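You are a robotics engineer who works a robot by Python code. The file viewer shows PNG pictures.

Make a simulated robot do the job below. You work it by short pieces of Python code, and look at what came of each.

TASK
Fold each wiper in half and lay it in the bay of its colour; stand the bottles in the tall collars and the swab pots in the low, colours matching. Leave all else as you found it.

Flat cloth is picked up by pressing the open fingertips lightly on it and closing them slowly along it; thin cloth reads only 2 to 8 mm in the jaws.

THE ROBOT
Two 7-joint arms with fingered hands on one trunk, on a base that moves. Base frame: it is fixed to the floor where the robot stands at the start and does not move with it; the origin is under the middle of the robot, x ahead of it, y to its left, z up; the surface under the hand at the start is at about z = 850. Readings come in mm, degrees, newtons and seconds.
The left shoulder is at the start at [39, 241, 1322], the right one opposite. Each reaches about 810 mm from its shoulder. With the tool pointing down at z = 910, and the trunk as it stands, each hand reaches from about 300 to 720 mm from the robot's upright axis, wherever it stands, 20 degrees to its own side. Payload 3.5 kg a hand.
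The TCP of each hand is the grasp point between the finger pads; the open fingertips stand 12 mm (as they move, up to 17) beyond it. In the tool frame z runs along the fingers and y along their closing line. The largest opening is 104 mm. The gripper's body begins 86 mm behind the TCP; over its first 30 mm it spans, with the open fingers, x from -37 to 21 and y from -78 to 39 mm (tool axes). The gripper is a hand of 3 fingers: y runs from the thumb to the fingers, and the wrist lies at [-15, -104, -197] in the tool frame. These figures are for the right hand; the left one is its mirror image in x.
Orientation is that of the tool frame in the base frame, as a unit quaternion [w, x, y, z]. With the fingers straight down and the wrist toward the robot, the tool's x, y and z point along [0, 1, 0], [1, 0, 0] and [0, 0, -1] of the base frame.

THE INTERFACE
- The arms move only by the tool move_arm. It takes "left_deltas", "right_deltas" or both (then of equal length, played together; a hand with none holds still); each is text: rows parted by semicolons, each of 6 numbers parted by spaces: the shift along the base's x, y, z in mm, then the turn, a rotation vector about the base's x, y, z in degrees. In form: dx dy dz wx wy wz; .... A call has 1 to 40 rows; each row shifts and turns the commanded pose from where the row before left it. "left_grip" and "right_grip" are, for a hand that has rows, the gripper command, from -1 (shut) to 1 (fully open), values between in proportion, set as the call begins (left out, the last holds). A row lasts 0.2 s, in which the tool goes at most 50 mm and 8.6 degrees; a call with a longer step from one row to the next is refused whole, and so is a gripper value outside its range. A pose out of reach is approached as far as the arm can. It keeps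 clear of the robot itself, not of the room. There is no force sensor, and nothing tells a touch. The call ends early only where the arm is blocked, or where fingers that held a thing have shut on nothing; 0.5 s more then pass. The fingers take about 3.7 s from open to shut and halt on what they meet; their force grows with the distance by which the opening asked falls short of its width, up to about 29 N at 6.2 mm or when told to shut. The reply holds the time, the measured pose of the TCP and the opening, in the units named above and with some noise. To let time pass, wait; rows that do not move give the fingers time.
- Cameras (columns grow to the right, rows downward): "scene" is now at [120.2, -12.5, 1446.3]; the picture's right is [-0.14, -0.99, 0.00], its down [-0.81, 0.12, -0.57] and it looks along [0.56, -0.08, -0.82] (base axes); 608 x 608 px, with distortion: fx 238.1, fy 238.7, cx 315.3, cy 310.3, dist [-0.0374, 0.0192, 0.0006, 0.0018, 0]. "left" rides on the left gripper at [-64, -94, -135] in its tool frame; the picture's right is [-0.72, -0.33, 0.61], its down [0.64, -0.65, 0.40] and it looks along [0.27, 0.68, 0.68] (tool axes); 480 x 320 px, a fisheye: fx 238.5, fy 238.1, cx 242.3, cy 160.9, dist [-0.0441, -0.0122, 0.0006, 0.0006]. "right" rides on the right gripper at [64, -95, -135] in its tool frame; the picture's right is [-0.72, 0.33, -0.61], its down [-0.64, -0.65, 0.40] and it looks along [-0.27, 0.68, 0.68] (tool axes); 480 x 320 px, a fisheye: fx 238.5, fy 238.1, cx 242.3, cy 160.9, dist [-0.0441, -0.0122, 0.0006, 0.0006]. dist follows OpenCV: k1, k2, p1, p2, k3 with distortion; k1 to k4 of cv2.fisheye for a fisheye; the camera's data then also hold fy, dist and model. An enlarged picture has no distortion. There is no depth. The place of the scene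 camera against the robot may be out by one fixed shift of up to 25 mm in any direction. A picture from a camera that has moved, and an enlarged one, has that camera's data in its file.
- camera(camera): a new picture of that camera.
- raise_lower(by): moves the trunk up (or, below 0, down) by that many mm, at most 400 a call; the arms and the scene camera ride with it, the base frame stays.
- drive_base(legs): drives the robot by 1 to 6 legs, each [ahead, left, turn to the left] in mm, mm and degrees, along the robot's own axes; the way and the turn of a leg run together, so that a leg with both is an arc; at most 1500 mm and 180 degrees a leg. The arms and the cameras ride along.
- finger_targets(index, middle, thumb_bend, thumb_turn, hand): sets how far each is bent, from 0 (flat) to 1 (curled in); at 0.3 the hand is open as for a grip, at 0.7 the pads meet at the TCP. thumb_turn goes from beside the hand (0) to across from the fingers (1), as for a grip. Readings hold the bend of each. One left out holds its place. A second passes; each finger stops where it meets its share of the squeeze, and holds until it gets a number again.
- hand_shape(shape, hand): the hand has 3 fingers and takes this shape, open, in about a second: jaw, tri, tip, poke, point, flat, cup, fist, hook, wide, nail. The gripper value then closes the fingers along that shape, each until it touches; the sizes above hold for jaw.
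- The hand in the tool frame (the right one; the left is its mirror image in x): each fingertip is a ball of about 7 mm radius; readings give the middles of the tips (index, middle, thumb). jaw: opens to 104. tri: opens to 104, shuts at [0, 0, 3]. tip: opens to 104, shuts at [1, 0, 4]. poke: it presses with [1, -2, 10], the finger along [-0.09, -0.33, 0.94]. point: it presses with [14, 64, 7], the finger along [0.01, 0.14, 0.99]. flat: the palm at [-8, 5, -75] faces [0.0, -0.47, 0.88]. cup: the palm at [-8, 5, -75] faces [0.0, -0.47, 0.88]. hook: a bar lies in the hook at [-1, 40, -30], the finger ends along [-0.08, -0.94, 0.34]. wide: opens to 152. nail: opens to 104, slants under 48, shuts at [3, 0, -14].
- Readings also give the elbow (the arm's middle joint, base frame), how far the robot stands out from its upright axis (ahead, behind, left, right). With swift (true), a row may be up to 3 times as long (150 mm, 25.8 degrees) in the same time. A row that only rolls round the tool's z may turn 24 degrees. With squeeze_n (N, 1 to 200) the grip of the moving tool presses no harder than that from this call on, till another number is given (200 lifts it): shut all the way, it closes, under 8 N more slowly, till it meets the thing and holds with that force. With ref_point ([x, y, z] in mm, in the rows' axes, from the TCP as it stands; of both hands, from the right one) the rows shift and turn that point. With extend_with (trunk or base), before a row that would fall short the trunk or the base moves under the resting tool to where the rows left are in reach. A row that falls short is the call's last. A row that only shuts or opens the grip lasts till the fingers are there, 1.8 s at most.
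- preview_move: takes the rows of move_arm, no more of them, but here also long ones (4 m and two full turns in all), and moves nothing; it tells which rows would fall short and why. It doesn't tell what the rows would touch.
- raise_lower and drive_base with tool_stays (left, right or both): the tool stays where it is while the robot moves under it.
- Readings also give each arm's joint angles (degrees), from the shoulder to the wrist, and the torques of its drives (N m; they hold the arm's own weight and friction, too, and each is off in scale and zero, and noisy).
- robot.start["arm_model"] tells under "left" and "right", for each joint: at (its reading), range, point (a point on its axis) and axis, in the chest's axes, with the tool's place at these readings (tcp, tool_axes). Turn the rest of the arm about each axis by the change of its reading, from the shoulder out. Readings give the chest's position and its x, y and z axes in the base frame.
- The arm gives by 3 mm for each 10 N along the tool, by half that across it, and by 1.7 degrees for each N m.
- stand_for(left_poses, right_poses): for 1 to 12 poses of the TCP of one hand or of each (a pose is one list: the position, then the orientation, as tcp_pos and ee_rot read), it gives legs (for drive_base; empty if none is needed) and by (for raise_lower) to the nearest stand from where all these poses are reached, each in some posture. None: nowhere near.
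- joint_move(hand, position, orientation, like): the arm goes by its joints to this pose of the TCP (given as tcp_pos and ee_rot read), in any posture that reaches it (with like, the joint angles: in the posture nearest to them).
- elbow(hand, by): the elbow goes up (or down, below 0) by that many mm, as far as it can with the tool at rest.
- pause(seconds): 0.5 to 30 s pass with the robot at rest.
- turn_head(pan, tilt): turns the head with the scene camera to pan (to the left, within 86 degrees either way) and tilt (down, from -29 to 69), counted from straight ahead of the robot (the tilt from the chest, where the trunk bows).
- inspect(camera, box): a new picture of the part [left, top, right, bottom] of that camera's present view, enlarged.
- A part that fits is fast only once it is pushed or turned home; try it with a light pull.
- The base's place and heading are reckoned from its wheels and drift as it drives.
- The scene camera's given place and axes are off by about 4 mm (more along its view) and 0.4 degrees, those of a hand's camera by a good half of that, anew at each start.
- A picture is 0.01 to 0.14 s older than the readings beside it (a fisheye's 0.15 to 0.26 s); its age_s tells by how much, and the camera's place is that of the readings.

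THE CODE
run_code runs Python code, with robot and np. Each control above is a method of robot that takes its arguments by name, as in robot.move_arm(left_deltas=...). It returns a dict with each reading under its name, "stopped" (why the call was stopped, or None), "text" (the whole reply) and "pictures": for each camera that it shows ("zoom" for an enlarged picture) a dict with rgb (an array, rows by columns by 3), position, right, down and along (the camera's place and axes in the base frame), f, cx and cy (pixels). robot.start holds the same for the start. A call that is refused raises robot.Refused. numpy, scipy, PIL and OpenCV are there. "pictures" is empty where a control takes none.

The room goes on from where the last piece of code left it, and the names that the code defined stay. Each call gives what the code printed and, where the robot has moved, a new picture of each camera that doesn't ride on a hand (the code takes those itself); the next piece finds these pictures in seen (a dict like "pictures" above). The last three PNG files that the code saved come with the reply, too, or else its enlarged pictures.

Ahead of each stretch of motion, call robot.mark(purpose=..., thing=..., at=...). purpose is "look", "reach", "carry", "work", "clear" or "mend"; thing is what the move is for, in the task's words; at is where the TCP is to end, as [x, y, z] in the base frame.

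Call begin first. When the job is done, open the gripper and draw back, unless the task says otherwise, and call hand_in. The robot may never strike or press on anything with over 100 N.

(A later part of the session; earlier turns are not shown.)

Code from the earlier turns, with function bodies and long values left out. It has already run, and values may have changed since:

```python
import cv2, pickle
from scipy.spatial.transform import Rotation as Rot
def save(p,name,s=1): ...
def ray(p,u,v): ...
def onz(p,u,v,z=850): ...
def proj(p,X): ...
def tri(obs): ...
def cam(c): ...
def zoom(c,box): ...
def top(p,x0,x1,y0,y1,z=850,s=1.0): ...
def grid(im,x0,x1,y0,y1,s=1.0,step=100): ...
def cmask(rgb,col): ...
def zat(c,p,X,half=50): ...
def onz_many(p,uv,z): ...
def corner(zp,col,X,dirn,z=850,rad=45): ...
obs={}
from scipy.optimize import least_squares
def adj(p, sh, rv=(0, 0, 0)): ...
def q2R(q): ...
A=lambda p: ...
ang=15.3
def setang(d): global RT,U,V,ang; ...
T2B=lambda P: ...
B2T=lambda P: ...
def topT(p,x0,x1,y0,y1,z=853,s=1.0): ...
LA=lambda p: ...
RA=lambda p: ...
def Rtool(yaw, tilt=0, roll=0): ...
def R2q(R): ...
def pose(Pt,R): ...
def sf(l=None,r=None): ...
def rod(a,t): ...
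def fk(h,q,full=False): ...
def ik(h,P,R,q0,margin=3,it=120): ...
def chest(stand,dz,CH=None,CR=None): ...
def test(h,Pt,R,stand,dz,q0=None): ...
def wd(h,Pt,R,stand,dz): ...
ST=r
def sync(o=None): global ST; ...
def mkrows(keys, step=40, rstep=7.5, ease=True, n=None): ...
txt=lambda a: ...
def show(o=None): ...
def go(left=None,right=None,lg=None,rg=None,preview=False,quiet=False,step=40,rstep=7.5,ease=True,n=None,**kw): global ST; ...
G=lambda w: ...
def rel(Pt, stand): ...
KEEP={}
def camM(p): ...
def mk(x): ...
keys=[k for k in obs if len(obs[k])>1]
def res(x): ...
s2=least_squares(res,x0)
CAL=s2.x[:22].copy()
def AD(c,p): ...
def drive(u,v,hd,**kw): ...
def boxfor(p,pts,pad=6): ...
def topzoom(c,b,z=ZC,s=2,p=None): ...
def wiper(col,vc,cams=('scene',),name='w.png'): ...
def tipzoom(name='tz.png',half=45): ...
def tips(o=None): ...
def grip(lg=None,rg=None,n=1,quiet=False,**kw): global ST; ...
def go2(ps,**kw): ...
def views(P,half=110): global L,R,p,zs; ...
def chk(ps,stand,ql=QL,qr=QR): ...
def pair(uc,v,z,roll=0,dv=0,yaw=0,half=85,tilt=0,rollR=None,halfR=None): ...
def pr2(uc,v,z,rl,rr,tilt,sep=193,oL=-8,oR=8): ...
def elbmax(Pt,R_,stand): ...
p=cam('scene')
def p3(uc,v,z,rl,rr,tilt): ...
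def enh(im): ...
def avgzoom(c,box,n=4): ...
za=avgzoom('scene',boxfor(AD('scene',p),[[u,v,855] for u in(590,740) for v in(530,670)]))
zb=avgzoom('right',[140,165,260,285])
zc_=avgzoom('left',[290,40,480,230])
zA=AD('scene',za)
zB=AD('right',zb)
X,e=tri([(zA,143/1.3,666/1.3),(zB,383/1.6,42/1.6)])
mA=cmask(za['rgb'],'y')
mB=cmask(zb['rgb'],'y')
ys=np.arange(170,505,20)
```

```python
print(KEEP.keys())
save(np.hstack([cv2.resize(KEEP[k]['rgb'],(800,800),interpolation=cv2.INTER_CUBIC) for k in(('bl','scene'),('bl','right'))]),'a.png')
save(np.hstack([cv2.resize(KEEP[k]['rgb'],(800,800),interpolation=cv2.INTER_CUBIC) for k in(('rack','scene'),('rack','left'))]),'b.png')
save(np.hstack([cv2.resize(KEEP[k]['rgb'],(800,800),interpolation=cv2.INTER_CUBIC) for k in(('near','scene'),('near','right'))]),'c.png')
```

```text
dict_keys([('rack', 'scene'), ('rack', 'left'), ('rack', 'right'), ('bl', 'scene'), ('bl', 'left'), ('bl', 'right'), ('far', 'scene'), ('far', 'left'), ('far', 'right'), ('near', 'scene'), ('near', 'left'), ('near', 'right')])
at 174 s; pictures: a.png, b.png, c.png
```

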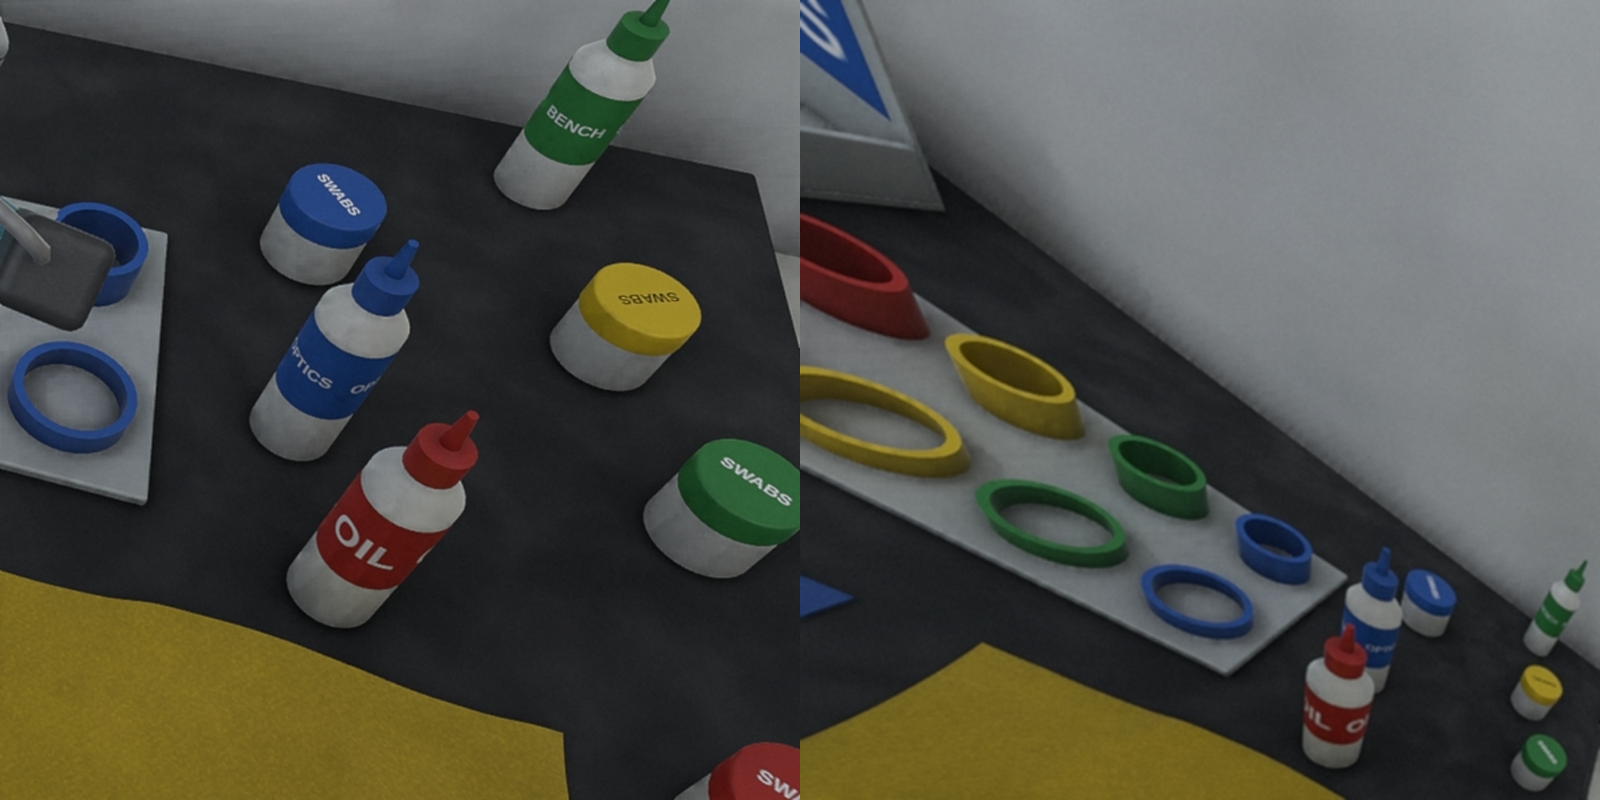

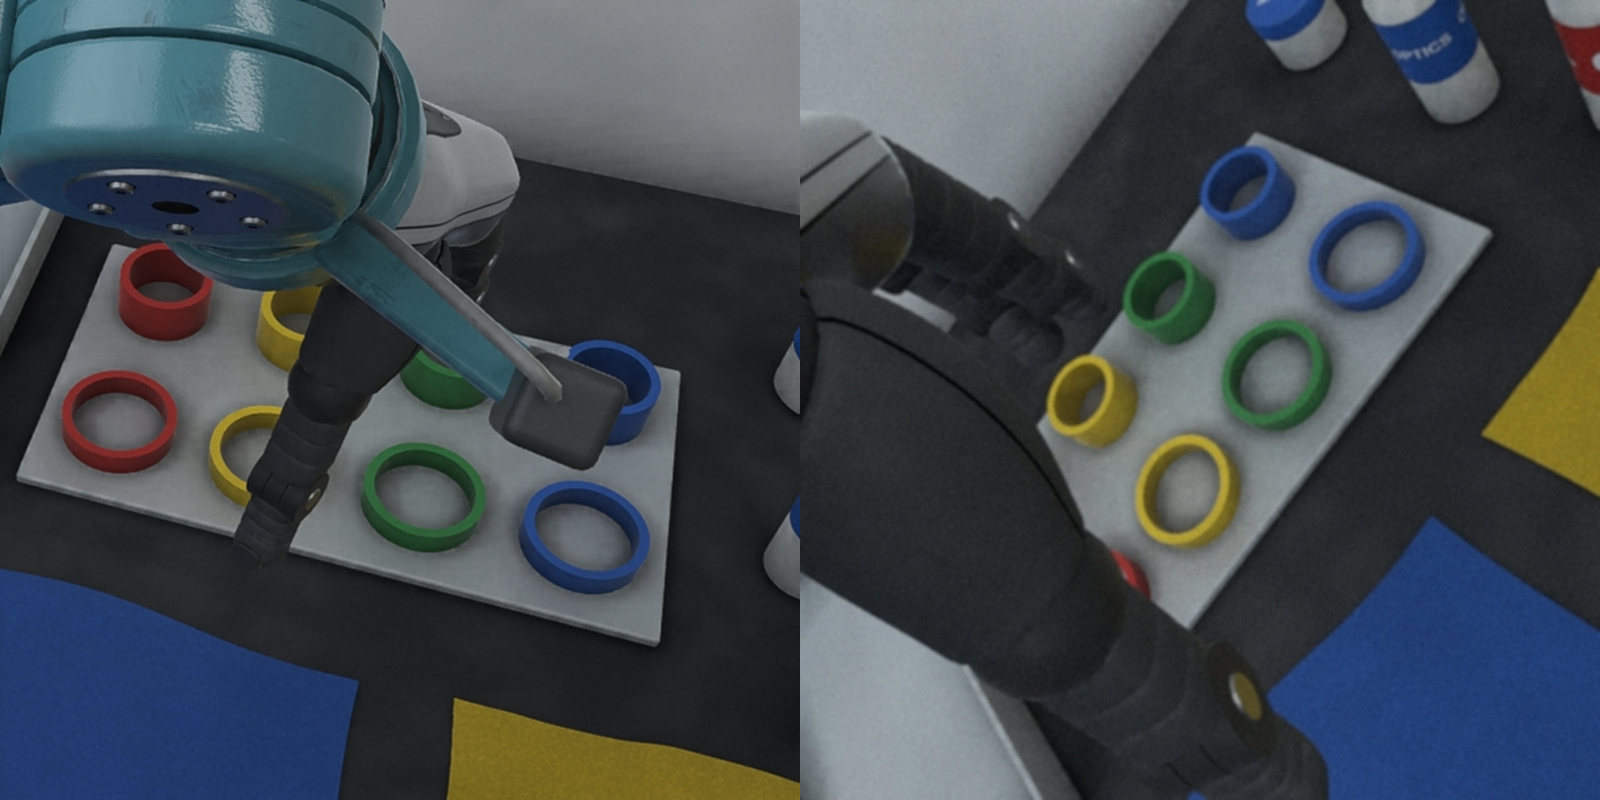

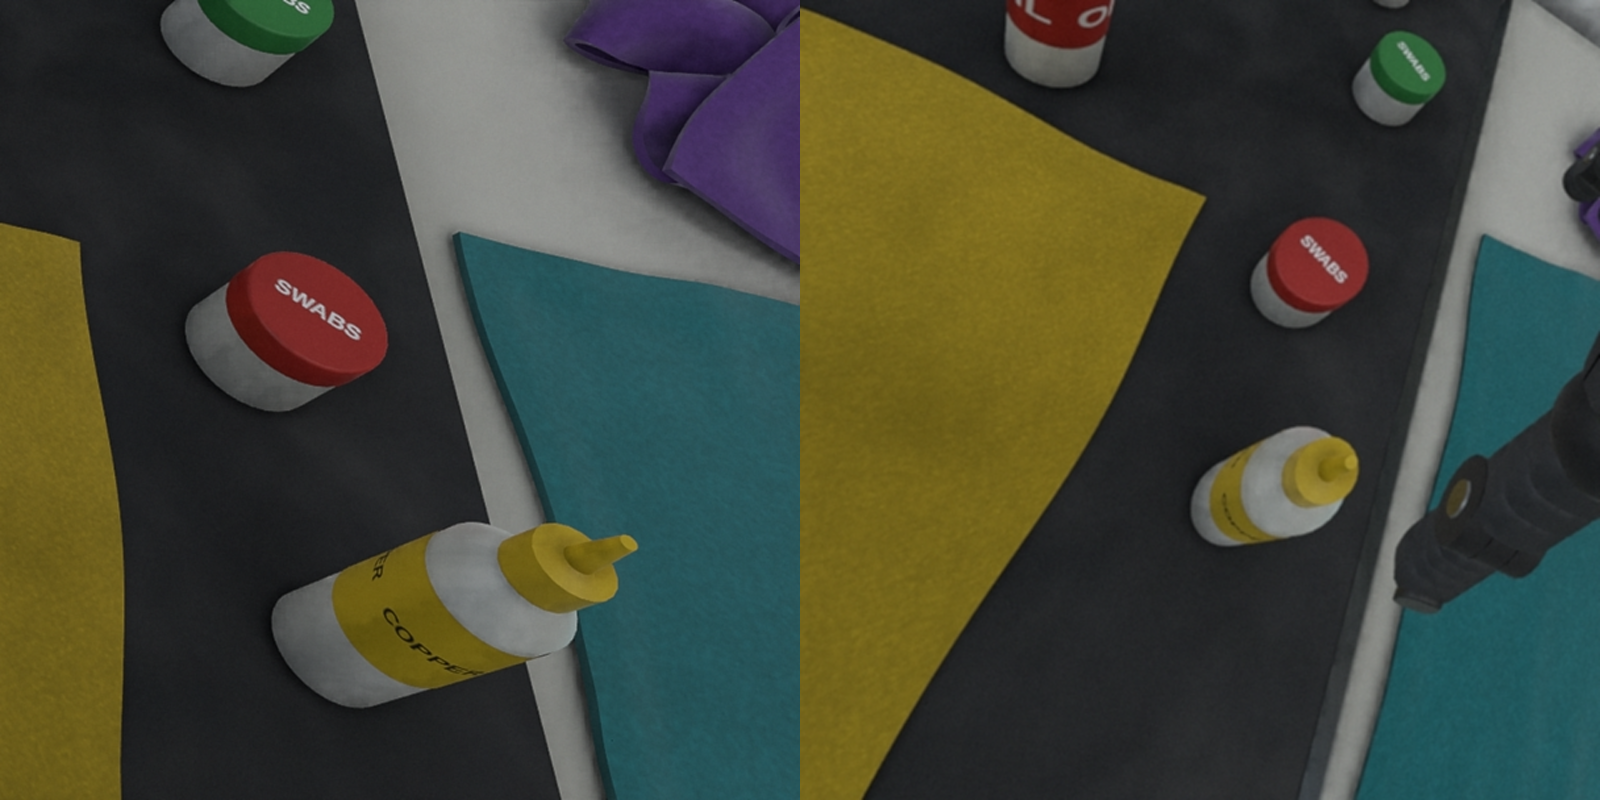

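```python
def KA(n,c): return mk(CAL)(c,KEEP[n,c],0)
sc=lambda c,u,v:(u*(608 if c=='scene' else 480)/800,v*(608 if c=='scene' else 480)/800)
def T2(n,a,b_,c1='scene',c2='right'):
    X,e=tri([(KA(n,c1),*sc(c1,*a)),(KA(n,c2),*sc(c2,*b_))]);return B2T(X).round(1),np.round(e,1)
print('ybottle tip',T2('near',(628,543),(549,463)))
print('rbottle tip',T2('bl',(473,414),(549,626)),'bbottle tip',T2('bl',(413,243),(585,549)))
print('rpot top',T2('near',(317,311),(523,259)))
print('b tall',T2('rack',(612,378),(439,186),c2='left'),'b low',T2('rack',(584,531),(564,254),c2='left'),'g low',T2('rack',(423,491),(473,373),c2='left'))
def cfit(p_,pts,z):
    P=np.array([B2T(onz(p_,u,v,z)) for u,v in pts])[:,:2];A_=np.c_[2*P,np.ones(len(P))];x=np.linalg.lstsq(A_,(P**2).sum(1),rcond=None)[0]
    r_=np.sqrt(x[2]+x[0]**2+x[1]**2);return x[:2].round(1),round(2*r_,1),np.round(np.abs(np.linalg.norm(P-x[:2],axis=1)-r_).max(),1)
S=lambda pts:[sc('scene',*a) for a in pts]
print('y base',cfit(KA('near','scene'),S([(272,620),(280,655),(310,690),(355,708),(290,592)]),850))
print('r pot base',cfit(KA('near','scene'),S([(186,328),(200,370),(235,398),(280,411),(315,400),(197,303)]),850))
for z in(890,895): print('r pot top',cfit(KA('near','scene'),S([(246,290),(280,252),(340,265),(387,335),(350,373),(280,350)]),z))
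for z in(864,868): print('b low inner',cfit(KA('rack','scene'),S([(534,525),(575,491),(620,505),(634,538),(595,571),(550,555)]),z),'outer',cfit(KA('rack','scene'),S([(520,525),(575,481),(630,498),(649,540),(597,581),(540,562)]),z))
for z in(880,885): print('r tall inner',cfit(KA('rack','scene'),S([(131,272),(145,294),(175,299),(200,280)]),z),'outer',cfit(KA('rack','scene'),S([(120,272),(138,301),(177,307),(211,280)]),z))
```

```text
ybottle tip (array([ 384.8, -382.3,  980.8]), array([0.8, 0.8]))
rbottle tip (array([ 557.3, -227.4,  980.9]), array([0.2, 0.2])) bbottle tip (array([ 640.4, -210.4,  981.2]), array([0.2, 0.2]))
rpot top (array([ 490.6, -374.5,  889.6]), array([0., 0.]))
b tall (array([ 780.4, -126.6,  804.5]), array([0.2, 0.2])) b low (array([ 608. , -106.3,  878.8]), array([0.2, 0.2])) g low (array([613.4, -35.2, 872.7]), array([0.4, 0.4]))
y base (array([ 385.6, -382. ]), np.float64(36.0), np.float64(0.4))
r pot base (array([ 489.8, -374. ]), np.float64(45.6), np.float64(0.9))
r pot top (array([ 490.4, -373.8]), np.float64(47.1), np.float64(1.6))
r pot top (array([ 487.2, -370.4]), np.float64(46.7), np.float64(1.6))
b low inner (array([ 621.3, -109.5]), np.float64(46.1), np.float64(1.3)) outer (array([ 621.6, -109.5]), np.float64(58.9), np.float64(1.7))
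b low inner (array([ 618. , -108.7]), np.float64(45.8), np.float64(1.3)) outer (array([ 618.2, -108.7]), np.float64(58.5), np.float64(1.7))
r tall inner (array([707.4, 112.2]), np.float64(35.5), np.float64(0.0)) outer (array([706.9, 112.3]), np.float64(46.7), np.float64(0.3))
r tall inner (array([702.3, 111.3]), np.float64(35.2), np.float64(0.0)) outer (array([701.9, 111.4]), np.float64(46.3), np.float64(0.3))
at 174 s; pictures: none, as the robot has not moved
```

```python
for n,a,b_ in(('x',0,0),):
    pass
zf=mk(CAL)('scene',KEEP['bl','scene'],0)
print('g bottle',cfit(zf,S([(495,178),(505,197),(540,209),(562,203)]),850))
for n,a in dict(b=(337,196),y=(649,303),g=(752,480)).items(): print(n,B2T(onz(zf,*sc('scene',*a),890)).round())
print('back edge',B2T(onz(zf,*sc('scene',753,175),850)).round(),B2T(onz(zf,*sc('scene',200,60),850)).round())
poses=dict(gB=([848,-333,928],Rtool(65,0,-28)),gC=([705,-37,965],Rtool(55,0,-28)),rB=([557,-227,928],Rtool(25)),rC=([705,112,965],Rtool(35)),
 bB=([640,-210,928],Rtool(20)),bC=([705,-111,965],Rtool(20)),yB=([385,-382,928],Rtool(60)),yBup=([385,-382,1030],Rtool(60)),yC=([705,37,965],Rtool(25)),
 bP=([757,-212,878],Rtool(20)),yP=([735,-350,878],Rtool(10)),gP=([640,-385,878],Rtool(20)),rP=([490,-374,878],Rtool(45)),rL=([622,113,884],Rtool(45)),bL=([622,-110,884],Rtool(45)))
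for stand in((48,-60,20),(48,-90,22),(48,-60,25)):
    print(stand)
    for k,(P_,R_) in poses.items():
        q,e,el=test('right',P_,R_,stand,0,[60,20,-50,90,50,-70,-10]);print('  ',k,round(wd('right',P_,R_,stand,0)),e,q,el)
```

```text
g bottle (array([ 843.8, -331.3]), np.float64(33.9), np.float64(0.6))
b [ 760. -218.  890.]
y [ 733. -355.  890.]
g [ 640. -383.  890.]
back edge [ 890. -446.  850.] [ 894. -161.  850.]
(48, -60, 20)
   gB 557 0.1 [ 67.  48. -34.  46.  76. -58. -75.] [ 453. -396. 1092.]
   gC 428 0.1 [ 66.  32. -50.  97.  32. -80.   2.] [ 465. -314. 1052.]
   rB 280 0.2 [ 13.  79. -12. 134.  51. -65.  46.] [ 329. -527. 1118.]
   rC 527 0.2 [ 75.   6. -45.  62.  33. -77.  22.] [ 468. -175. 1079.]
   bB 356 0.2 [ 36.  60. -23. 116.  47. -78.  35.] [ 375. -467. 1049.]
   bC 429 0.0 [ 59.  38. -33.  97.  39. -87.  30.] [ 449. -353. 1041.]
   yB 270 0.1 [ 65. 135. -92. 136. 132. -32. -72.] [ 124. -536. 1287.]
   yBup 269 0.0 [ 72. 144. -73. 137. 138. -53. -61.] [  75. -518. 1288.]
   yC 485 0.0 [ 69.  16. -42.  79.  30. -85.  31.] [ 470. -233. 1054.]
   bP 480 0.0 [ 50.  45. -30.  81.  45. -67.  15.] [ 423. -396. 1031.]
   yP 468 0.1 [ 35.  63. -21.  85.  55. -60.  17.] [ 372. -477. 1060.]
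   gP 406 0.3 [  1. 100. -23. 103.  77. -22.  25.] [ 328. -531. 1221.]
   rP 321 0.1 [  7. 123. -56. 125.  61.  12.  24.] [ 306. -505. 1323.]
   rL 475 0.0 [ 59.  11. -48.  82.  31. -75.  22.] [ 440. -214. 1007.]
   bL 382 0.0 [ 42.  48. -34. 110.  50. -71.  14.] [ 399. -414. 1015.]
(48, -90, 22)
   gB 545 0.2 [ 64.  51. -34.  53.  74. -57. -68.] [ 455. -425. 1085.]
   gC 433 0.1 [ 66.  30. -50.  96.  30. -81.   4.] [ 476. -319. 1052.]
   rB 272 0.0 [ 18.  73. -15. 136.  48. -72.  48.] [ 350. -536. 1092.]
   rC 536 0.0 [ 76.   4. -45.  58.  31. -76.  23.] [ 470. -179. 1087.]
   bB 350 0.0 [ 36.  58. -24. 118.  44. -81.  38.] [ 392. -478. 1042.]
   bC 429 0.1 [ 59.  36. -34.  97.  37. -89.  33.] [ 460. -361. 1039.]
   yB 247 1.1 [ 61. 136. -92. 141. 131. -27. -69.] [ 142. -558. 1299.]
   yBup 245 2.5 [ 81. 144. -74. 141. 132. -56. -50.] [  79. -552. 1257.]
   yC 492 0.1 [ 70.  15. -42.  76.  28. -85.  33.] [ 475. -238. 1057.]
   bP 474 0.0 [ 49.  45. -30.  83.  43. -68.  19.] [ 433. -412. 1028.]
   yP 455 0.0 [ 33.  63. -21.  89.  52. -61.  23.] [ 381. -500. 1060.]
   gP 390 0.0 [  1. 102. -25. 108.  66. -22.  39.] [ 344. -550. 1230.]
   rP 302 0.1 [ 23. 119. -65. 129.  47.   1.  37.] [ 290. -550. 1302.]
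   rL 486 0.0 [ 61.   9. -49.  79.  29. -75.  24.] [ 445. -217. 1011.]
   bL 381 0.0 [ 42.  46. -35. 110.  47. -72.  18.] [ 413. -423. 1010.]
(48, -60, 25)
   gB 544 0.2 [ 59.  58. -30.  54.  80. -56. -72.] [ 453. -409. 1090.]
   gC 407 0.0 [ 62.  40. -46. 103.  33. -81.   4.] [ 478. -320. 1052.]
   rB 265 0.1 [ 12. 107. -27. 138.  45. -41.  70.] [ 355. -504. 1257.]
   rC 506 0.2 [ 72.  14. -43.  71.  33. -81.  25.] [ 485. -181. 1065.]
   bB 339 0.1 [ 23.  71. -15. 120.  51. -71.  41.] [ 381. -482. 1088.]
   bC 409 0.1 [ 53.  46. -29. 102.  41. -88.  33.] [ 458. -362. 1043.]
   yB 273 0.1 [ 70. 143. -99. 136. 133. -36. -77.] [ 118. -517. 1283.]
   yBup 271 0.3 [130. 144. -83. 136. 115. -97. -35.] [ 120. -512. 1065.]
   yC 464 0.1 [ 65.  24. -39.  86.  31. -88.  33.] [ 484. -238. 1045.]
   bP 464 0.1 [ 43.  54. -26.  86.  48. -65.  18.] [ 428. -408. 1040.]
   yP 456 0.3 [ 21.  74. -16.  89.  61. -52.  23.] [ 377. -489. 1098.]
   gP 397 0.2 [  2. 113. -40. 106.  69.  -5.  43.] [ 364. -491. 1279.]
   rP 318 0.1 [ 25. 123. -75. 125.  44.  11.  37.] [ 295. -505. 1318.]
   rL 454 0.0 [ 56.  18. -46.  89.  31. -78.  25.] [ 454. -218. 1000.]
   bL 364 0.0 [ 35.  56. -29. 114.  52. -68.  18.] [ 408. -425. 1032.]
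at 174 s; pictures: none, as the robot has not moved
```

```python
sync();stand=(46,0,15)
pl,dy=rel([490,300,945],stand);pr,_=rel([640,-250,1035],stand);print(pl,pr,dy)
robot.mark(purpose='reach',thing='green bottle',at=list(map(float,T2B([844,-331,928]))))
kw=dict(left=[(pl,Rtool(-50+dy))],right=[(pr,Rtool(62+dy,0,-28))])
o=go(**kw,preview=True)
if 'every row' in o['text']:
    o=go(**kw,rg=G(56),step=42)
    p=cam('scene');b=(530,880,150,860);im,zp=topzoom('scene',b,z=856);save(im,'bays.png')
    save(zoom('scene',[300,200,420,320]),'sz.png',1.5)
```

```text
[586.36026206 608.7041591  945.        ] [ 430.22846045   60.41330515 1035.        ] -31.150000000000002
15 rows: every row is in reach
left fingertips at the last pose, as now bent (base frame): [[393.0, 723.0, 941.0], [408.0, 730.0, 941.0], [371.0, 780.0, 942.0]]
right fingertips at the last pose, as now bent (base frame): [[412.0, 207.0, 1029.0], [423.0, 197.0, 1038.0], [374.0, 159.0, 1034.0]]
t 177.1 stopped None base [-119.6, 571.5, 0.7] chest [-64.9, 572.8, 1185.5] out [560.0, 240.0, 540.0, 600.0]
  left T [586.1 608.8 944.6] err [-0.2  0.1 -0.4] rerr 0.5 open 45.9 bend [0.53, 0.52, 0.52, 1.0] q [80.7, 52.7, -74.2, 103.2, 91.3, -58.7, -18.8] elb [ 440.  953. 1128.]
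     tips [[-6.0, 30.4, 4.2], [11.4, 30.2, 4.1], [0.1, -30.3, 3.2]] tq [11.68, 1.98, 6.95, 1.44, 0.23, 0.33, -0.04]
  right T [ 430.3   60.  1035.1] err [ 0.  -0.5  0.1] rerr 0.4 open 55.1 bend [0.48, 0.48, 0.5, 1.0] q [115.9, 85.4, -101.9, 116.3, 79.7, -51.3, -21.2] elb [  25.   29. 1193.]
     tips [[6.6, 34.7, 4.5], [-11.1, 35.6, 3.8], [-0.5, -35.9, 2.9]] tq [6.58, -2.84, 7.52, -0.04, -0.02, 0.62, -0.02]
at 177 s; pictures: scene, bays.png, sz.png
```

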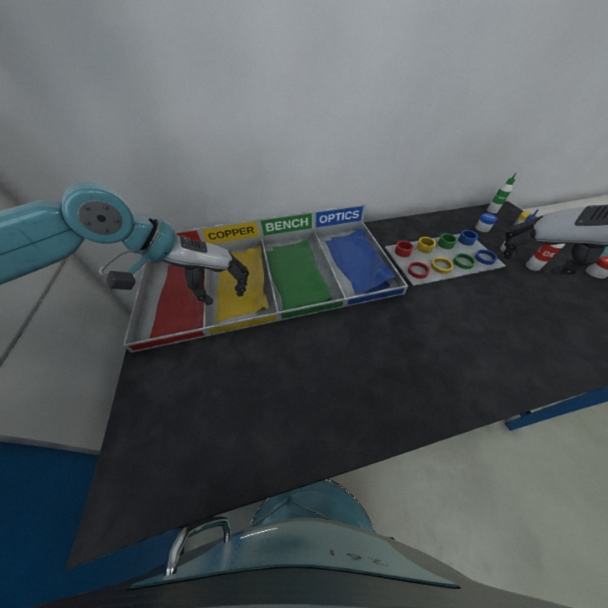

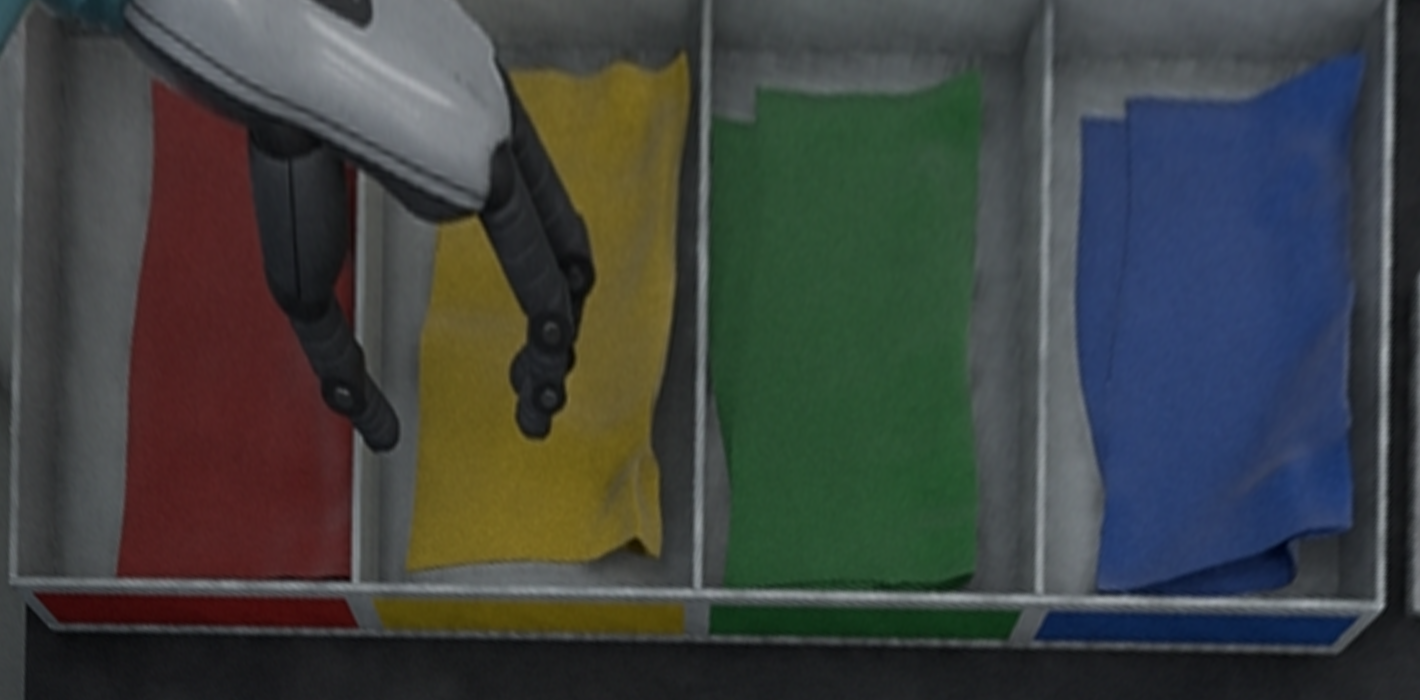

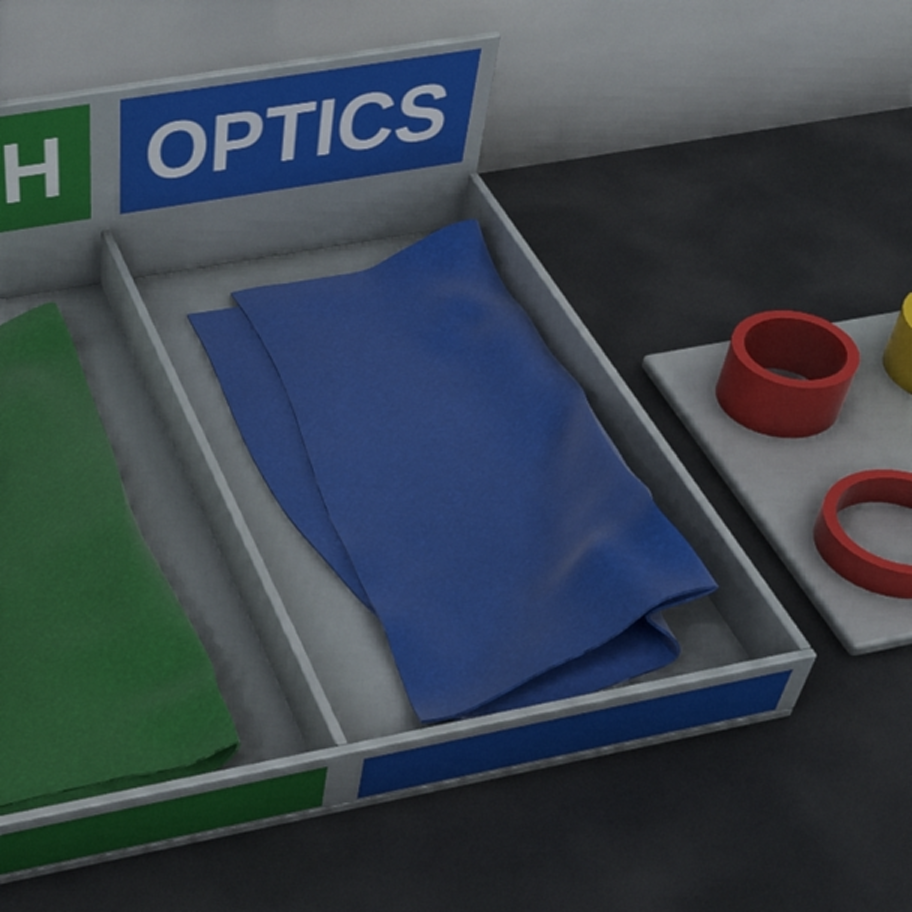

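```python
def drive(u,v,hd,**kw):
    x,y,h=ST['robot x, y, heading'];tgt=T2B([u,v,0]);dh=hd+ang-h
    d=Rot.from_euler('z',-(h+dh/2),degrees=True).apply(tgt-[x,y,0])/np.sinc(dh/360)
    o=robot.drive_base(legs=[[float(d[0]),float(d[1]),float(dh)]],**kw);sync(o);show(o)
    x,y,h=o['robot x, y, heading'];print('stand',B2T([x,y,0]).round(1),round(h-ang,2));return o
o=drive(44,0,15)
o=robot.turn_head(pan=-22,tilt=45);sync(o)
views([680,-120,880],130)
```

```text
t 180.6 stopped None base [45.8, -1.6, 30.0] chest [90.5, 24.7, 1185.5] out [560.0, 240.0, 540.0, 600.0]
  left T [493.6 270.5 944.8] err [0. 0. 0.] rerr 0.0 open 45.9 bend [0.53, 0.52, 0.52, 1.0] q [80.7, 52.6, -74.2, 103.1, 91.4, -58.8, -18.9] elb [ 198.  498. 1128.]
     tips [[-6.0, 30.4, 4.2], [11.4, 30.2, 4.1], [0.1, -30.3, 3.2]] tq [11.21, 2.46, 6.67, 1.29, 0.16, 0.45, -0.04]
  right T [ 627.  -283.7 1035.6] err [0. 0. 0.] rerr 0.0 open 55.1 bend [0.48, 0.48, 0.5, 1.0] q [115.9, 85.4, -101.8, 116.4, 79.5, -51.4, -20.9] elb [ 289. -511. 1193.]
     tips [[6.6, 34.7, 4.5], [-11.1, 35.6, 3.8], [-0.5, -35.9, 2.9]] tq [7.08, -3.34, 7.4, -0.04, -0.18, 0.6, 0.06]
stand [ 43.4 -14.8   0. ] 13.15
at 182 s; pictures: scene, LR.png, sz.png
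```

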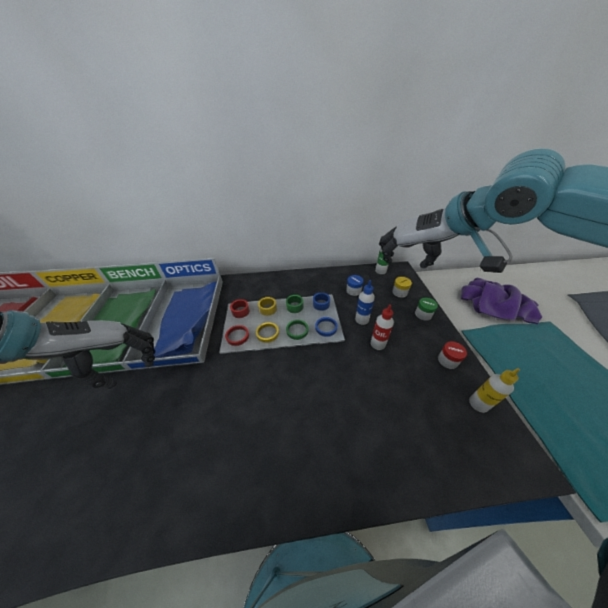

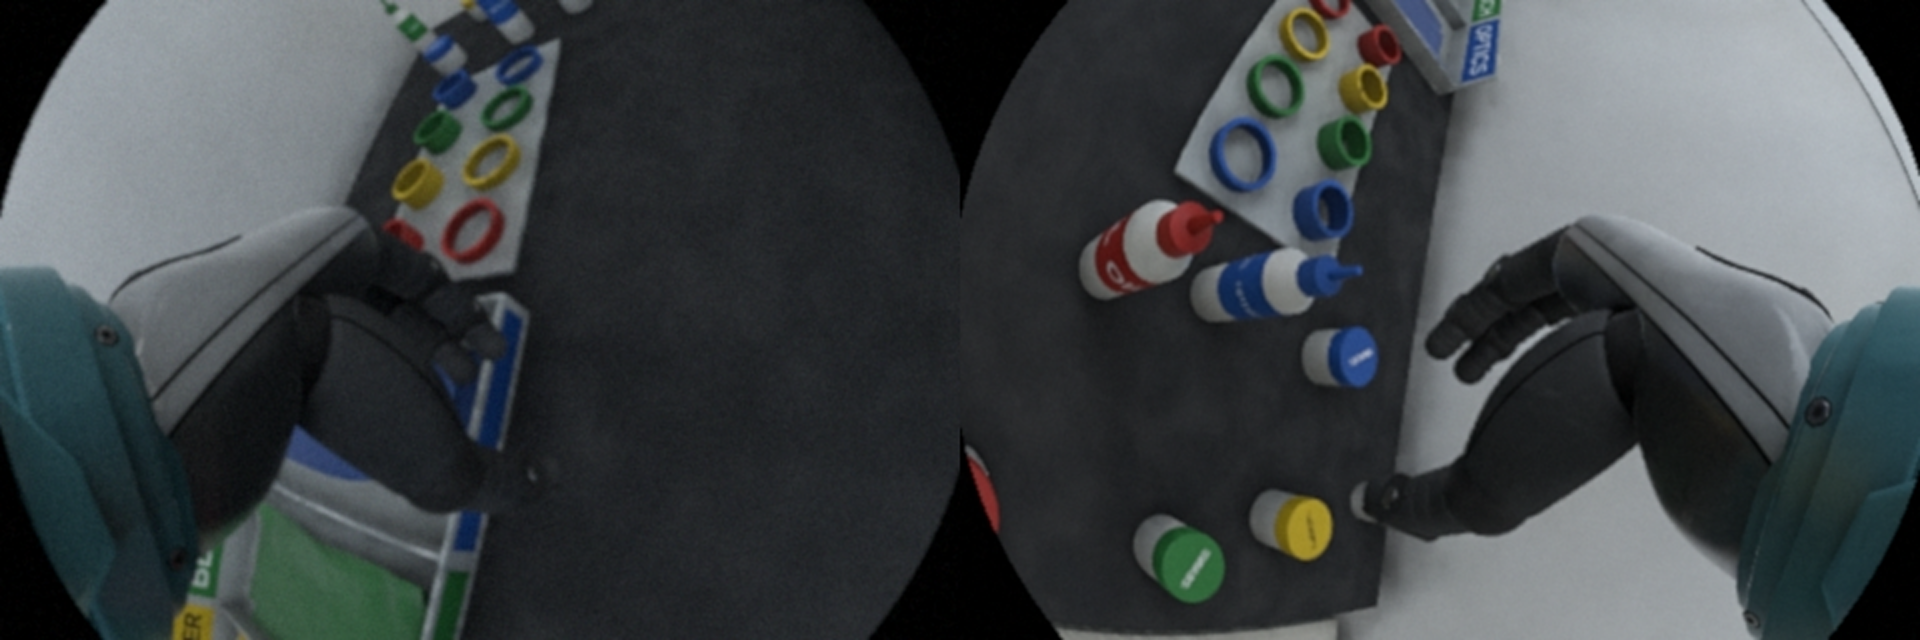

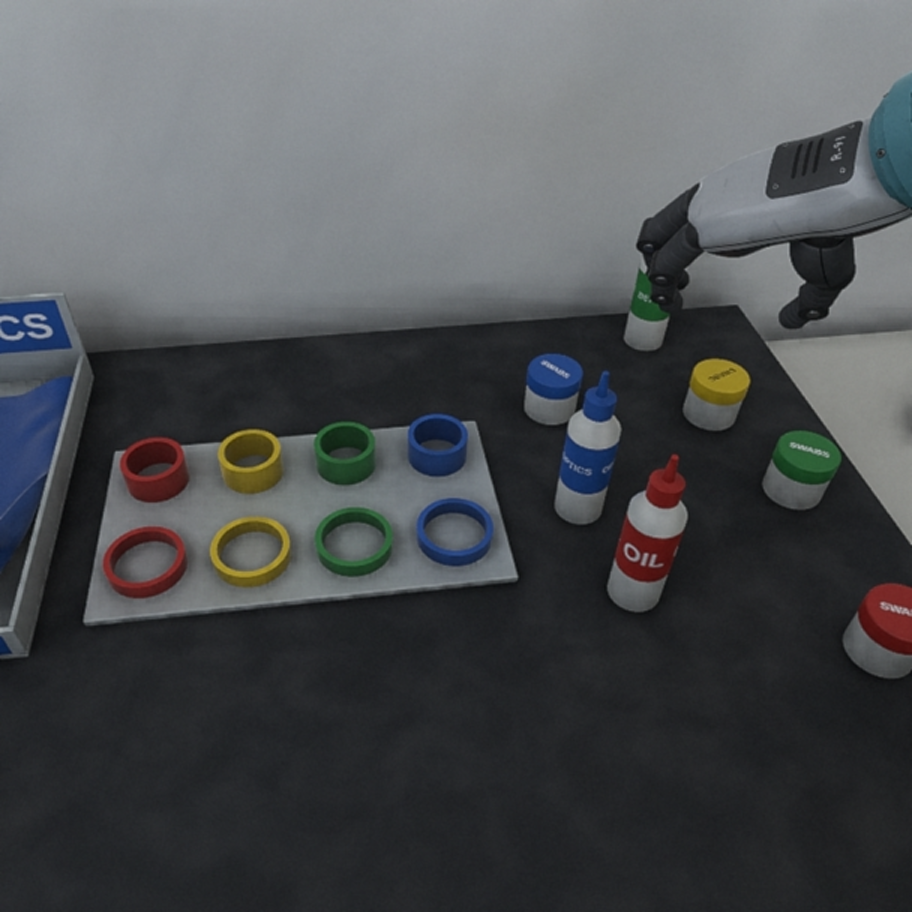

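```python
def zsq(c,Pt,half,p_=None):
    p_=AD(c,p_ or cam(c));u,v=proj(p_,T2B(Pt))[0];H,W=p_['rgb'].shape[:2]
    if not(half*.4<=u<W-half*.4 and half*.4<=v<H-half*.4): return None
    l=int(np.clip(u-half,0,W-2*half));t=int(np.clip(v-half,0,H-2*half))
    return zoom(c,[l,t,l+2*half,t+2*half])
def cm2(rgb,col):
    f=cv2.GaussianBlur(rgb.astype(np.float32),(0,0),1.3);r_,g_,b_=f[...,0],f[...,1],f[...,2];s_=f.sum(2)+15
    k={'r':(r_-np.maximum(g_,b_))/s_,'g':(g_-np.maximum(r_,b_))/s_,'b':(b_-r_)/s_,'y':(np.minimum(r_,g_)-b_)/s_}[col]
    return k
TH=dict(r=.15,g=.085,b=.16,y=.14)
def rays(pa,uv):
    uv=np.array(uv,float);d=((uv[:,0]-pa['cx'])/pa['f'])[:,None]*pa['right']+((uv[:,1]-pa['cy'])/pa['f'])[:,None]*pa['down']+pa['along']
    d=B2T(d);return B2T(pa['position']),d/-d[:,2:3]
def contours(c,zp,col,Pt,rad):
    m=(cm2(zp['rgb'],col)>TH[col]).astype(np.uint8);m=cv2.morphologyEx(m,cv2.MORPH_OPEN,np.ones((3,3),np.uint8))
    cs,hi=cv2.findContours(m,cv2.RETR_CCOMP,cv2.CHAIN_APPROX_NONE)
    if hi is None: return None
    u0=proj(AD(c,zp),T2B(Pt))[0];best=None
    for i,k in enumerate(cs):
        if hi[0][i][3]<0 and len(k)>60:
            d=np.linalg.norm(k[:,0].mean(0)-u0)
            if best is None or d<best[0]: best=(d,i)
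    if best is None: return None
    i=best[1];holes=[cs[j][:,0] for j in range(len(cs)) if hi[0][j][3]==i and len(cs[j])>60]
    return cs[i][:,0][::3],(max(holes,key=len)[::3] if holes else np.zeros((0,2)))
def r_out(pa,uv,cx,R_,zb,zt):
    o_,d=rays(pa,uv);a=o_[:2]+d[:,:2]*(o_[2]-zt)-cx;t=np.clip(-(a*d[:,:2]).sum(1)/(d[:,:2]**2).sum(1),0,zt-zb)
    return np.linalg.norm(a+d[:,:2]*t[:,None],axis=1)-R_
def r_in(pa,uv,cx,R_,zb,zt):
    if not len(uv): return np.zeros(0)
    o_,d=rays(pa,uv);return np.maximum(*[np.linalg.norm(o_[:2]+d[:,:2]*(o_[2]-z)-cx,axis=1) for z in(zb,zt)])-R_
VS=dict(r=112,y=37,g=-37,b=-111)
S3=cam('scene');L3=cam('left');R3=cam('right');P3=dict(scene=S3,left=L3,right=R3)
COL={}
for kind,u0,zt in(('T',703,882),('L',620,866)):
    for col,v0 in VS.items():
        for c in P3:
            zp=zsq(c,[u0,v0,zt-5],24 if c=='scene' else 34,P3[c])
            if zp is None: continue
            ct=contours(c,zp,col,[u0,v0,zt-5],30)
            if ct is None: continue
            pa=AD(c,zp)
            f=lambda x:np.r_[r_out(pa,ct[0],x[:2],x[2],854,x[4]),r_in(pa,ct[1],x[:2],x[3],854,x[4]),(x[3]-x[2]+5)*.05]
            s_=least_squares(f,[u0,v0,26,21,zt],loss='soft_l1',f_scale=.5)
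            COL[kind,col,c]=(zp,ct);print(kind,col,c,s_.x.round(1),'rms %.2f'%np.sqrt(np.mean(s_.fun**2)),len(ct[0]),len(ct[1]))
```

```text
T r scene [715.7 113.7  23.4  20.2 879.3] rms 0.34 236 87
T r left [690.   97.4   6.7   1.7 891.2] rms 1.52 107 0
T r right [712.9 112.2  23.8  18.8 879. ] rms 1.00 127 0
T y scene [714.   39.5  23.2  20.3 879.6] rms 0.34 234 89
T y left [706.1  30.2  23.2  18.2 878.6] rms 0.33 141 0
T y right [710.7  35.9  23.6  18.6 879.2] rms 0.55 135 0
T g scene [712.  -34.5  23.   20.5 879.8] rms 0.45 231 90
T g left [704.1 -43.3  22.9  17.9 878.3] rms 0.35 122 0
T g right [708.2 -40.1  23.2  20.8 879.5] rms 0.59 162 42
T b scene [ 710.8 -108.7   23.4   20.   879.2] rms 0.19 230 87
T b left [ 702.2 -117.2   23.7   18.7  878.1] rms 0.59 107 0
T b right [ 706.3 -115.6   23.6   20.4  879.4] rms 0.31 197 69
L r scene [628.6 115.7  27.5  24.1 866.8] rms 0.78 267 203
L r left [620.8 105.8  27.3  24.  866.3] rms 1.05 199 144
L y scene [626.9  41.4  27.5  24.  866.8] rms 0.61 264 197
L y left [618.9  31.9  27.4  23.7 865.9] rms 0.29 168 100
L y right [622.   37.6  27.8  24.5 866.4] rms 0.34 150 97
L g scene [625.2 -32.7  27.3  24.2 867. ] rms 0.82 260 198
L g left [617.2 -41.8  27.2  23.7 865.6] rms 0.34 137 78
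L g right [620.  -38.1  27.5  24.8 866.7] rms 0.94 160 120
L b scene [ 623.6 -106.9   27.6   23.8  866.6] rms 0.40 258 181
L b left [ 614.4 -114.3   27.    24.2  866.7] rms 0.50 116 58
L b right [ 618.1 -113.6   27.8   24.3  866.7] rms 0.63 201 148
at 182 s; pictures: 479_zoom.png, 480_zoom.png, 481_zoom.png
```

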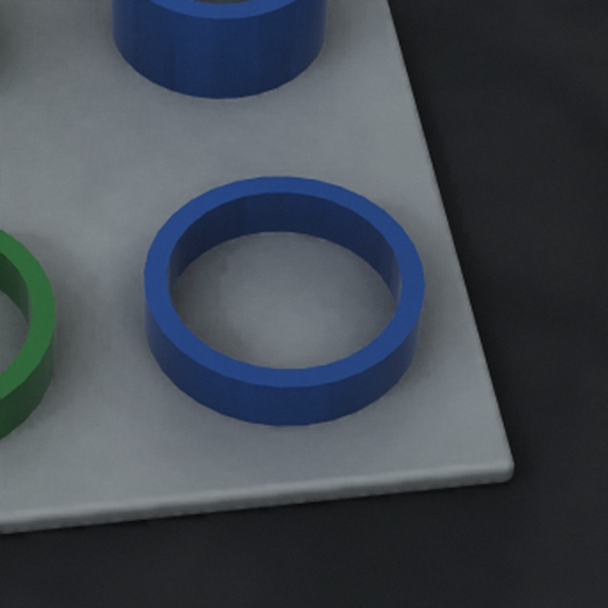

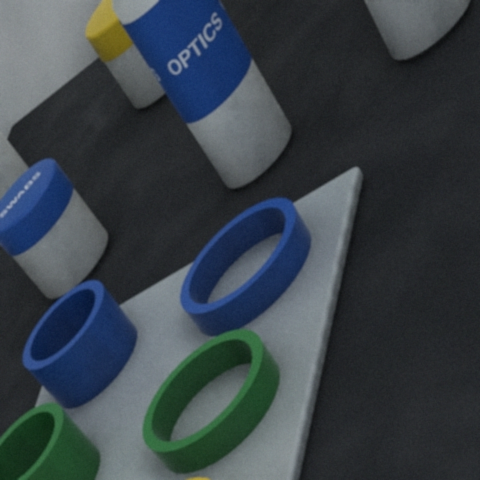

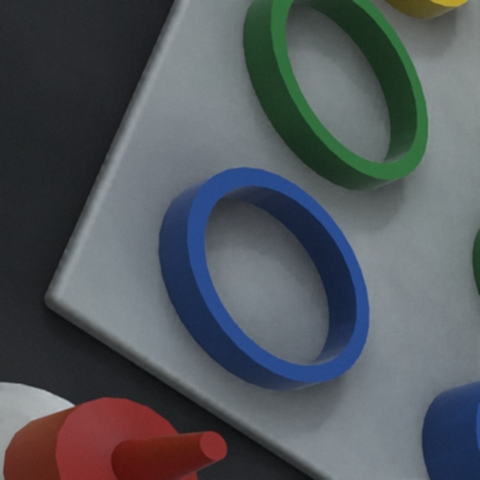

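```python
def AD(c,p): return mk(CAL)(c,p,0)
OB=[(k,c,zp,ct) for (kind,col,c),(zp,ct) in COL.items() for k in[(kind,col)] if not(kind=='T' and col=='r' and c!='scene')]
cn=[(kind,col) for kind in'TL' for col in VS]
def bundle(OB,x0=None):
    nk=len(keys)
    def f(x):
        ad=mk(x);z=x[18]
        r=[np.r_[x[0:3]/14,x[3:6]/.3,x[6:9]/1.7,x[9:12]/.17,x[12:15]/1.7,x[15:18]/.17,(z-851.3)/.7,x[19:22]/[2,2,3.5]]]
        for i,k in enumerate(keys):
            for c,(zp,u,v) in obs[k].items(): r.append((onz(ad(c,zp),u,v,z)[:2]-x[22+2*i:24+2*i])/0.8)
        y=x[22+2*nk:];zb,zT,zL,RoT,RiT,RoL,RiL=y[:7];r.append([(zb-854)/3])
        for k,c,zp,ct in OB:
            pa=ad(c,zp);i=cn.index(k);cx=y[7+2*i:9+2*i];zt,Ro,Ri=(zT,RoT,RiT) if k[0]=='T' else (zL,RoL,RiL)
            e=np.r_[r_out(pa,ct[0],cx,Ro,zb,zt),r_in(pa,ct[1],cx,Ri,zb,zt)];e=np.tanh(e/2.5)*2.5
            r.append(e/np.sqrt(len(e))*2/0.6)
        return np.concatenate(r)
    if x0 is None: x0=np.r_[s2.x,854,879,866.5,23.4,20.2,27.5,24.2,np.array([[708 if k=='T' else 620,VS[c]-3] for k,c in cn]).ravel()]
    s_=least_squares(f,x0);C=np.linalg.inv(s_.jac.T@s_.jac);sd=np.sqrt(np.diag(C));y=s_.x[22+2*nk:]
    print('cal',s_.x[:22].round(2),'cost',round(s_.cost,1));print('dims',y[:7].round(1),sd[22+2*nk:][:7].round(1))
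    CP={k:y[7+2*i:9+2*i] for i,k in enumerate(cn)};print({a+b:v.round(1).tolist() for (a,b),v in CP.items()},sd[-4:].round(1))
    return s_,CP,y[:7]
sB,CP,DIM=bundle(OB);CAL=sB.x[:22].copy()
def cfitc(c,zp,ct,k):
    zb,zT,zL,RoT,RiT,RoL,RiL=DIM;zt,Ro,Ri=(zT,RoT,RiT) if k[0]=='T' else (zL,RoL,RiL);pa=AD(c,zp)
    s_=least_squares(lambda x:np.r_[r_out(pa,ct[0],x,Ro,zb,zt),r_in(pa,ct[1],x,Ri,zb,zt)],CP[k],loss='cauchy',f_scale=.5);return s_.x,np.median(abs(s_.fun))
for k,c,zp,ct in OB: print(k,c,(cfitc(c,zp,ct,k)[0]-CP[k]).round(1),end=' | ')
```

```text
cal [ 10.84  -9.79  -3.97   0.11   0.18   0.03  -0.52   3.19  -4.45   0.08   0.06   0.04   1.1   -0.06  -0.36  -0.24   0.05  -0.06 851.04   1.44  -1.01   2.33] cost 52.1
dims [856.7 881.3 868.8  23.3  19.8  27.4  23.9] [0.8 0.9 0.8 0.2 0.3 0.2 0.2]
{'Tr': [707.8, 105.8], 'Ty': [706.7, 31.8], 'Tg': [705.0, -42.2], 'Tb': [703.5, -116.4], 'Lr': [620.8, 107.5], 'Ly': [619.3, 33.6], 'Lg': [617.8, -40.4], 'Lb': [616.1, -114.6]} [0.6 0.5 0.6 0.5]
('T', 'r') scene [-0. -0.] | ('T', 'y') scene [-0.3 -0.1] | ('T', 'y') left [ 0.1 -0.2] | ('T', 'y') right [0.4 0.3] | ('T', 'g') scene [-0.2 -0.1] | ('T', 'g') left [0.2 0.1] | ('T', 'g') right [ 0.2 -0.2] | ('T', 'b') scene [-0.   0.2] | ('T', 'b') left [0.1 0.1] | ('T', 'b') right [-0.1 -0.3] | ('L', 'r') scene [0.  0.1] | ('L', 'r') left [-0.1 -0.1] | ('L', 'y') scene [ 0.  -0.1] | ('L', 'y') left [-0.2 -0.2] | ('L', 'y') right [0.1 0.2] | ('L', 'g') scene [ 0.1 -0.1] | ('L', 'g') left [ 0. -0.] | ('L', 'g') right [-0.1 -0. ] | ('L', 'b') scene [0.2 0.1] | ('L', 'b') left [-0.3  0.2] | ('L', 'b') right [-0.1 -0.2] |
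at 182 s; pictures: none, as the robot has not moved
```

```python
def r_prof(pa,uv,cx,segs,lean=(0,0)):
    o_,d=rays(pa,uv);out=[]
    for z0,z1,r0,r1 in segs:
        zz=np.linspace(z0,z1,25);rr=np.linspace(r0,r1,25)
        P=o_[:2]+d[:,None,:2]*(o_[2]-zz)[None,:,None]-(np.array(cx)+np.outer(zz-850,lean))[None]
        out.append((np.linalg.norm(P,axis=2)-rr).min(1))
    return np.min(out,0)
BOT=dict(r=[563,-233],b=[645,-214],y=[392,-390],g=[848,-335]);POT=dict(b=[763,-222],y=[737,-358],g=[645,-387],r=[495,-380])
def fitcap(col,guess,cams,P3,dz=0):
    ob=[]
    for c in cams:
        Pt=list(guess)+[958+dz];zp=zsq(c,Pt,24 if c=='scene' else 40,P3.get(c))
        if zp is None: continue
        ct=contours(c,zp,col,Pt,0)
        if ct is not None: ob.append((c,zp,ct[0]))
    return ob
capseg=lambda x:[(x[0],x[1],x[2],x[2]),(x[1],x[3],4,2.2)]
for col,g_ in BOT.items():
    ob=fitcap(col,g_,['scene','right'] if col!='g' else ['left'],P3)
    if not ob: continue
    f=lambda x:np.concatenate([r_prof(AD(c,zp),uv,x[:2],capseg(x[2:])) for c,zp,uv in ob]+[(x[2:]-[947,961,11,981])*(.1 if len(ob)>1 else 30)])
    s_=least_squares(f,list(g_)+[947,961,11,981],loss='cauchy',f_scale=.7);print('bottle',col,[o_[0] for o_ in ob],s_.x.round(1),np.median(abs(s_.fun)).round(2));BOT[col]=s_.x[:2]
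for col,g_ in POT.items():
    ob=fitcap(col,g_,['scene','right'] if col!='r' else ['scene'],P3,dz=-74)
    f=lambda x:np.concatenate([r_out(AD(c,zp),uv,x[:2],x[4],x[2],x[3]) for c,zp,uv in ob]+[(x[2:]-[878,890,23])*(.1 if len(ob)>1 else 30)])
    s_=least_squares(f,list(g_)+[878,890,23],loss='cauchy',f_scale=.7);print('pot',col,[o_[0] for o_ in ob],s_.x.round(1),np.median(abs(s_.fun)).round(2));POT[col]=s_.x[:2]
zg=zsq('scene',[848,-335,890],30);zr_=zsq('scene',list(BOT['r'])+[915],45)
def ring(im,pa,cx,R_,z,col=(255,0,255),s=1):
    t=np.linspace(0,2*np.pi,73);uv=proj(pa,T2B(np.c_[cx[0]+R_*np.cos(t),cx[1]+R_*np.sin(t),np.full(73,z)]))
    for u,v in uv[::2]: cv2.circle(im,(int(round((u+.5)*s-.5)),int(round((v+.5)*s-.5))),1,col,-1)
im=zr_['rgb'].copy()
for z in(850,880,925,935): ring(im,AD('scene',zr_),BOT['r'],18,z)
save(np.hstack([zg['rgb'],im]),'a.png',1.3)
```

```text
bottle r ['scene', 'right'] [ 551.8 -231.3  948.3  962.4   10.4  982.1] 0.12
bottle b ['scene', 'right'] [ 636.  -215.8  962.3  948.2   10.4 1078.8] 0.13
bottle y ['scene'] [ 378.3 -384.5  947.   961.    10.3  981. ] 0.07
pot b ['scene', 'right'] [ 753.8 -224.8  880.3  893.4   22.9] 0.1
pot y ['scene', 'right'] [ 726.7 -360.7  879.6  892.8   22.9] 0.15
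pot g ['scene', 'right'] [ 629.7 -388.8  879.7  892.8   22.7] 0.21
pot r ['scene'] [ 483.6 -378.5  877.   890.    23. ] 0.07
at 182 s; pictures: a.png
```

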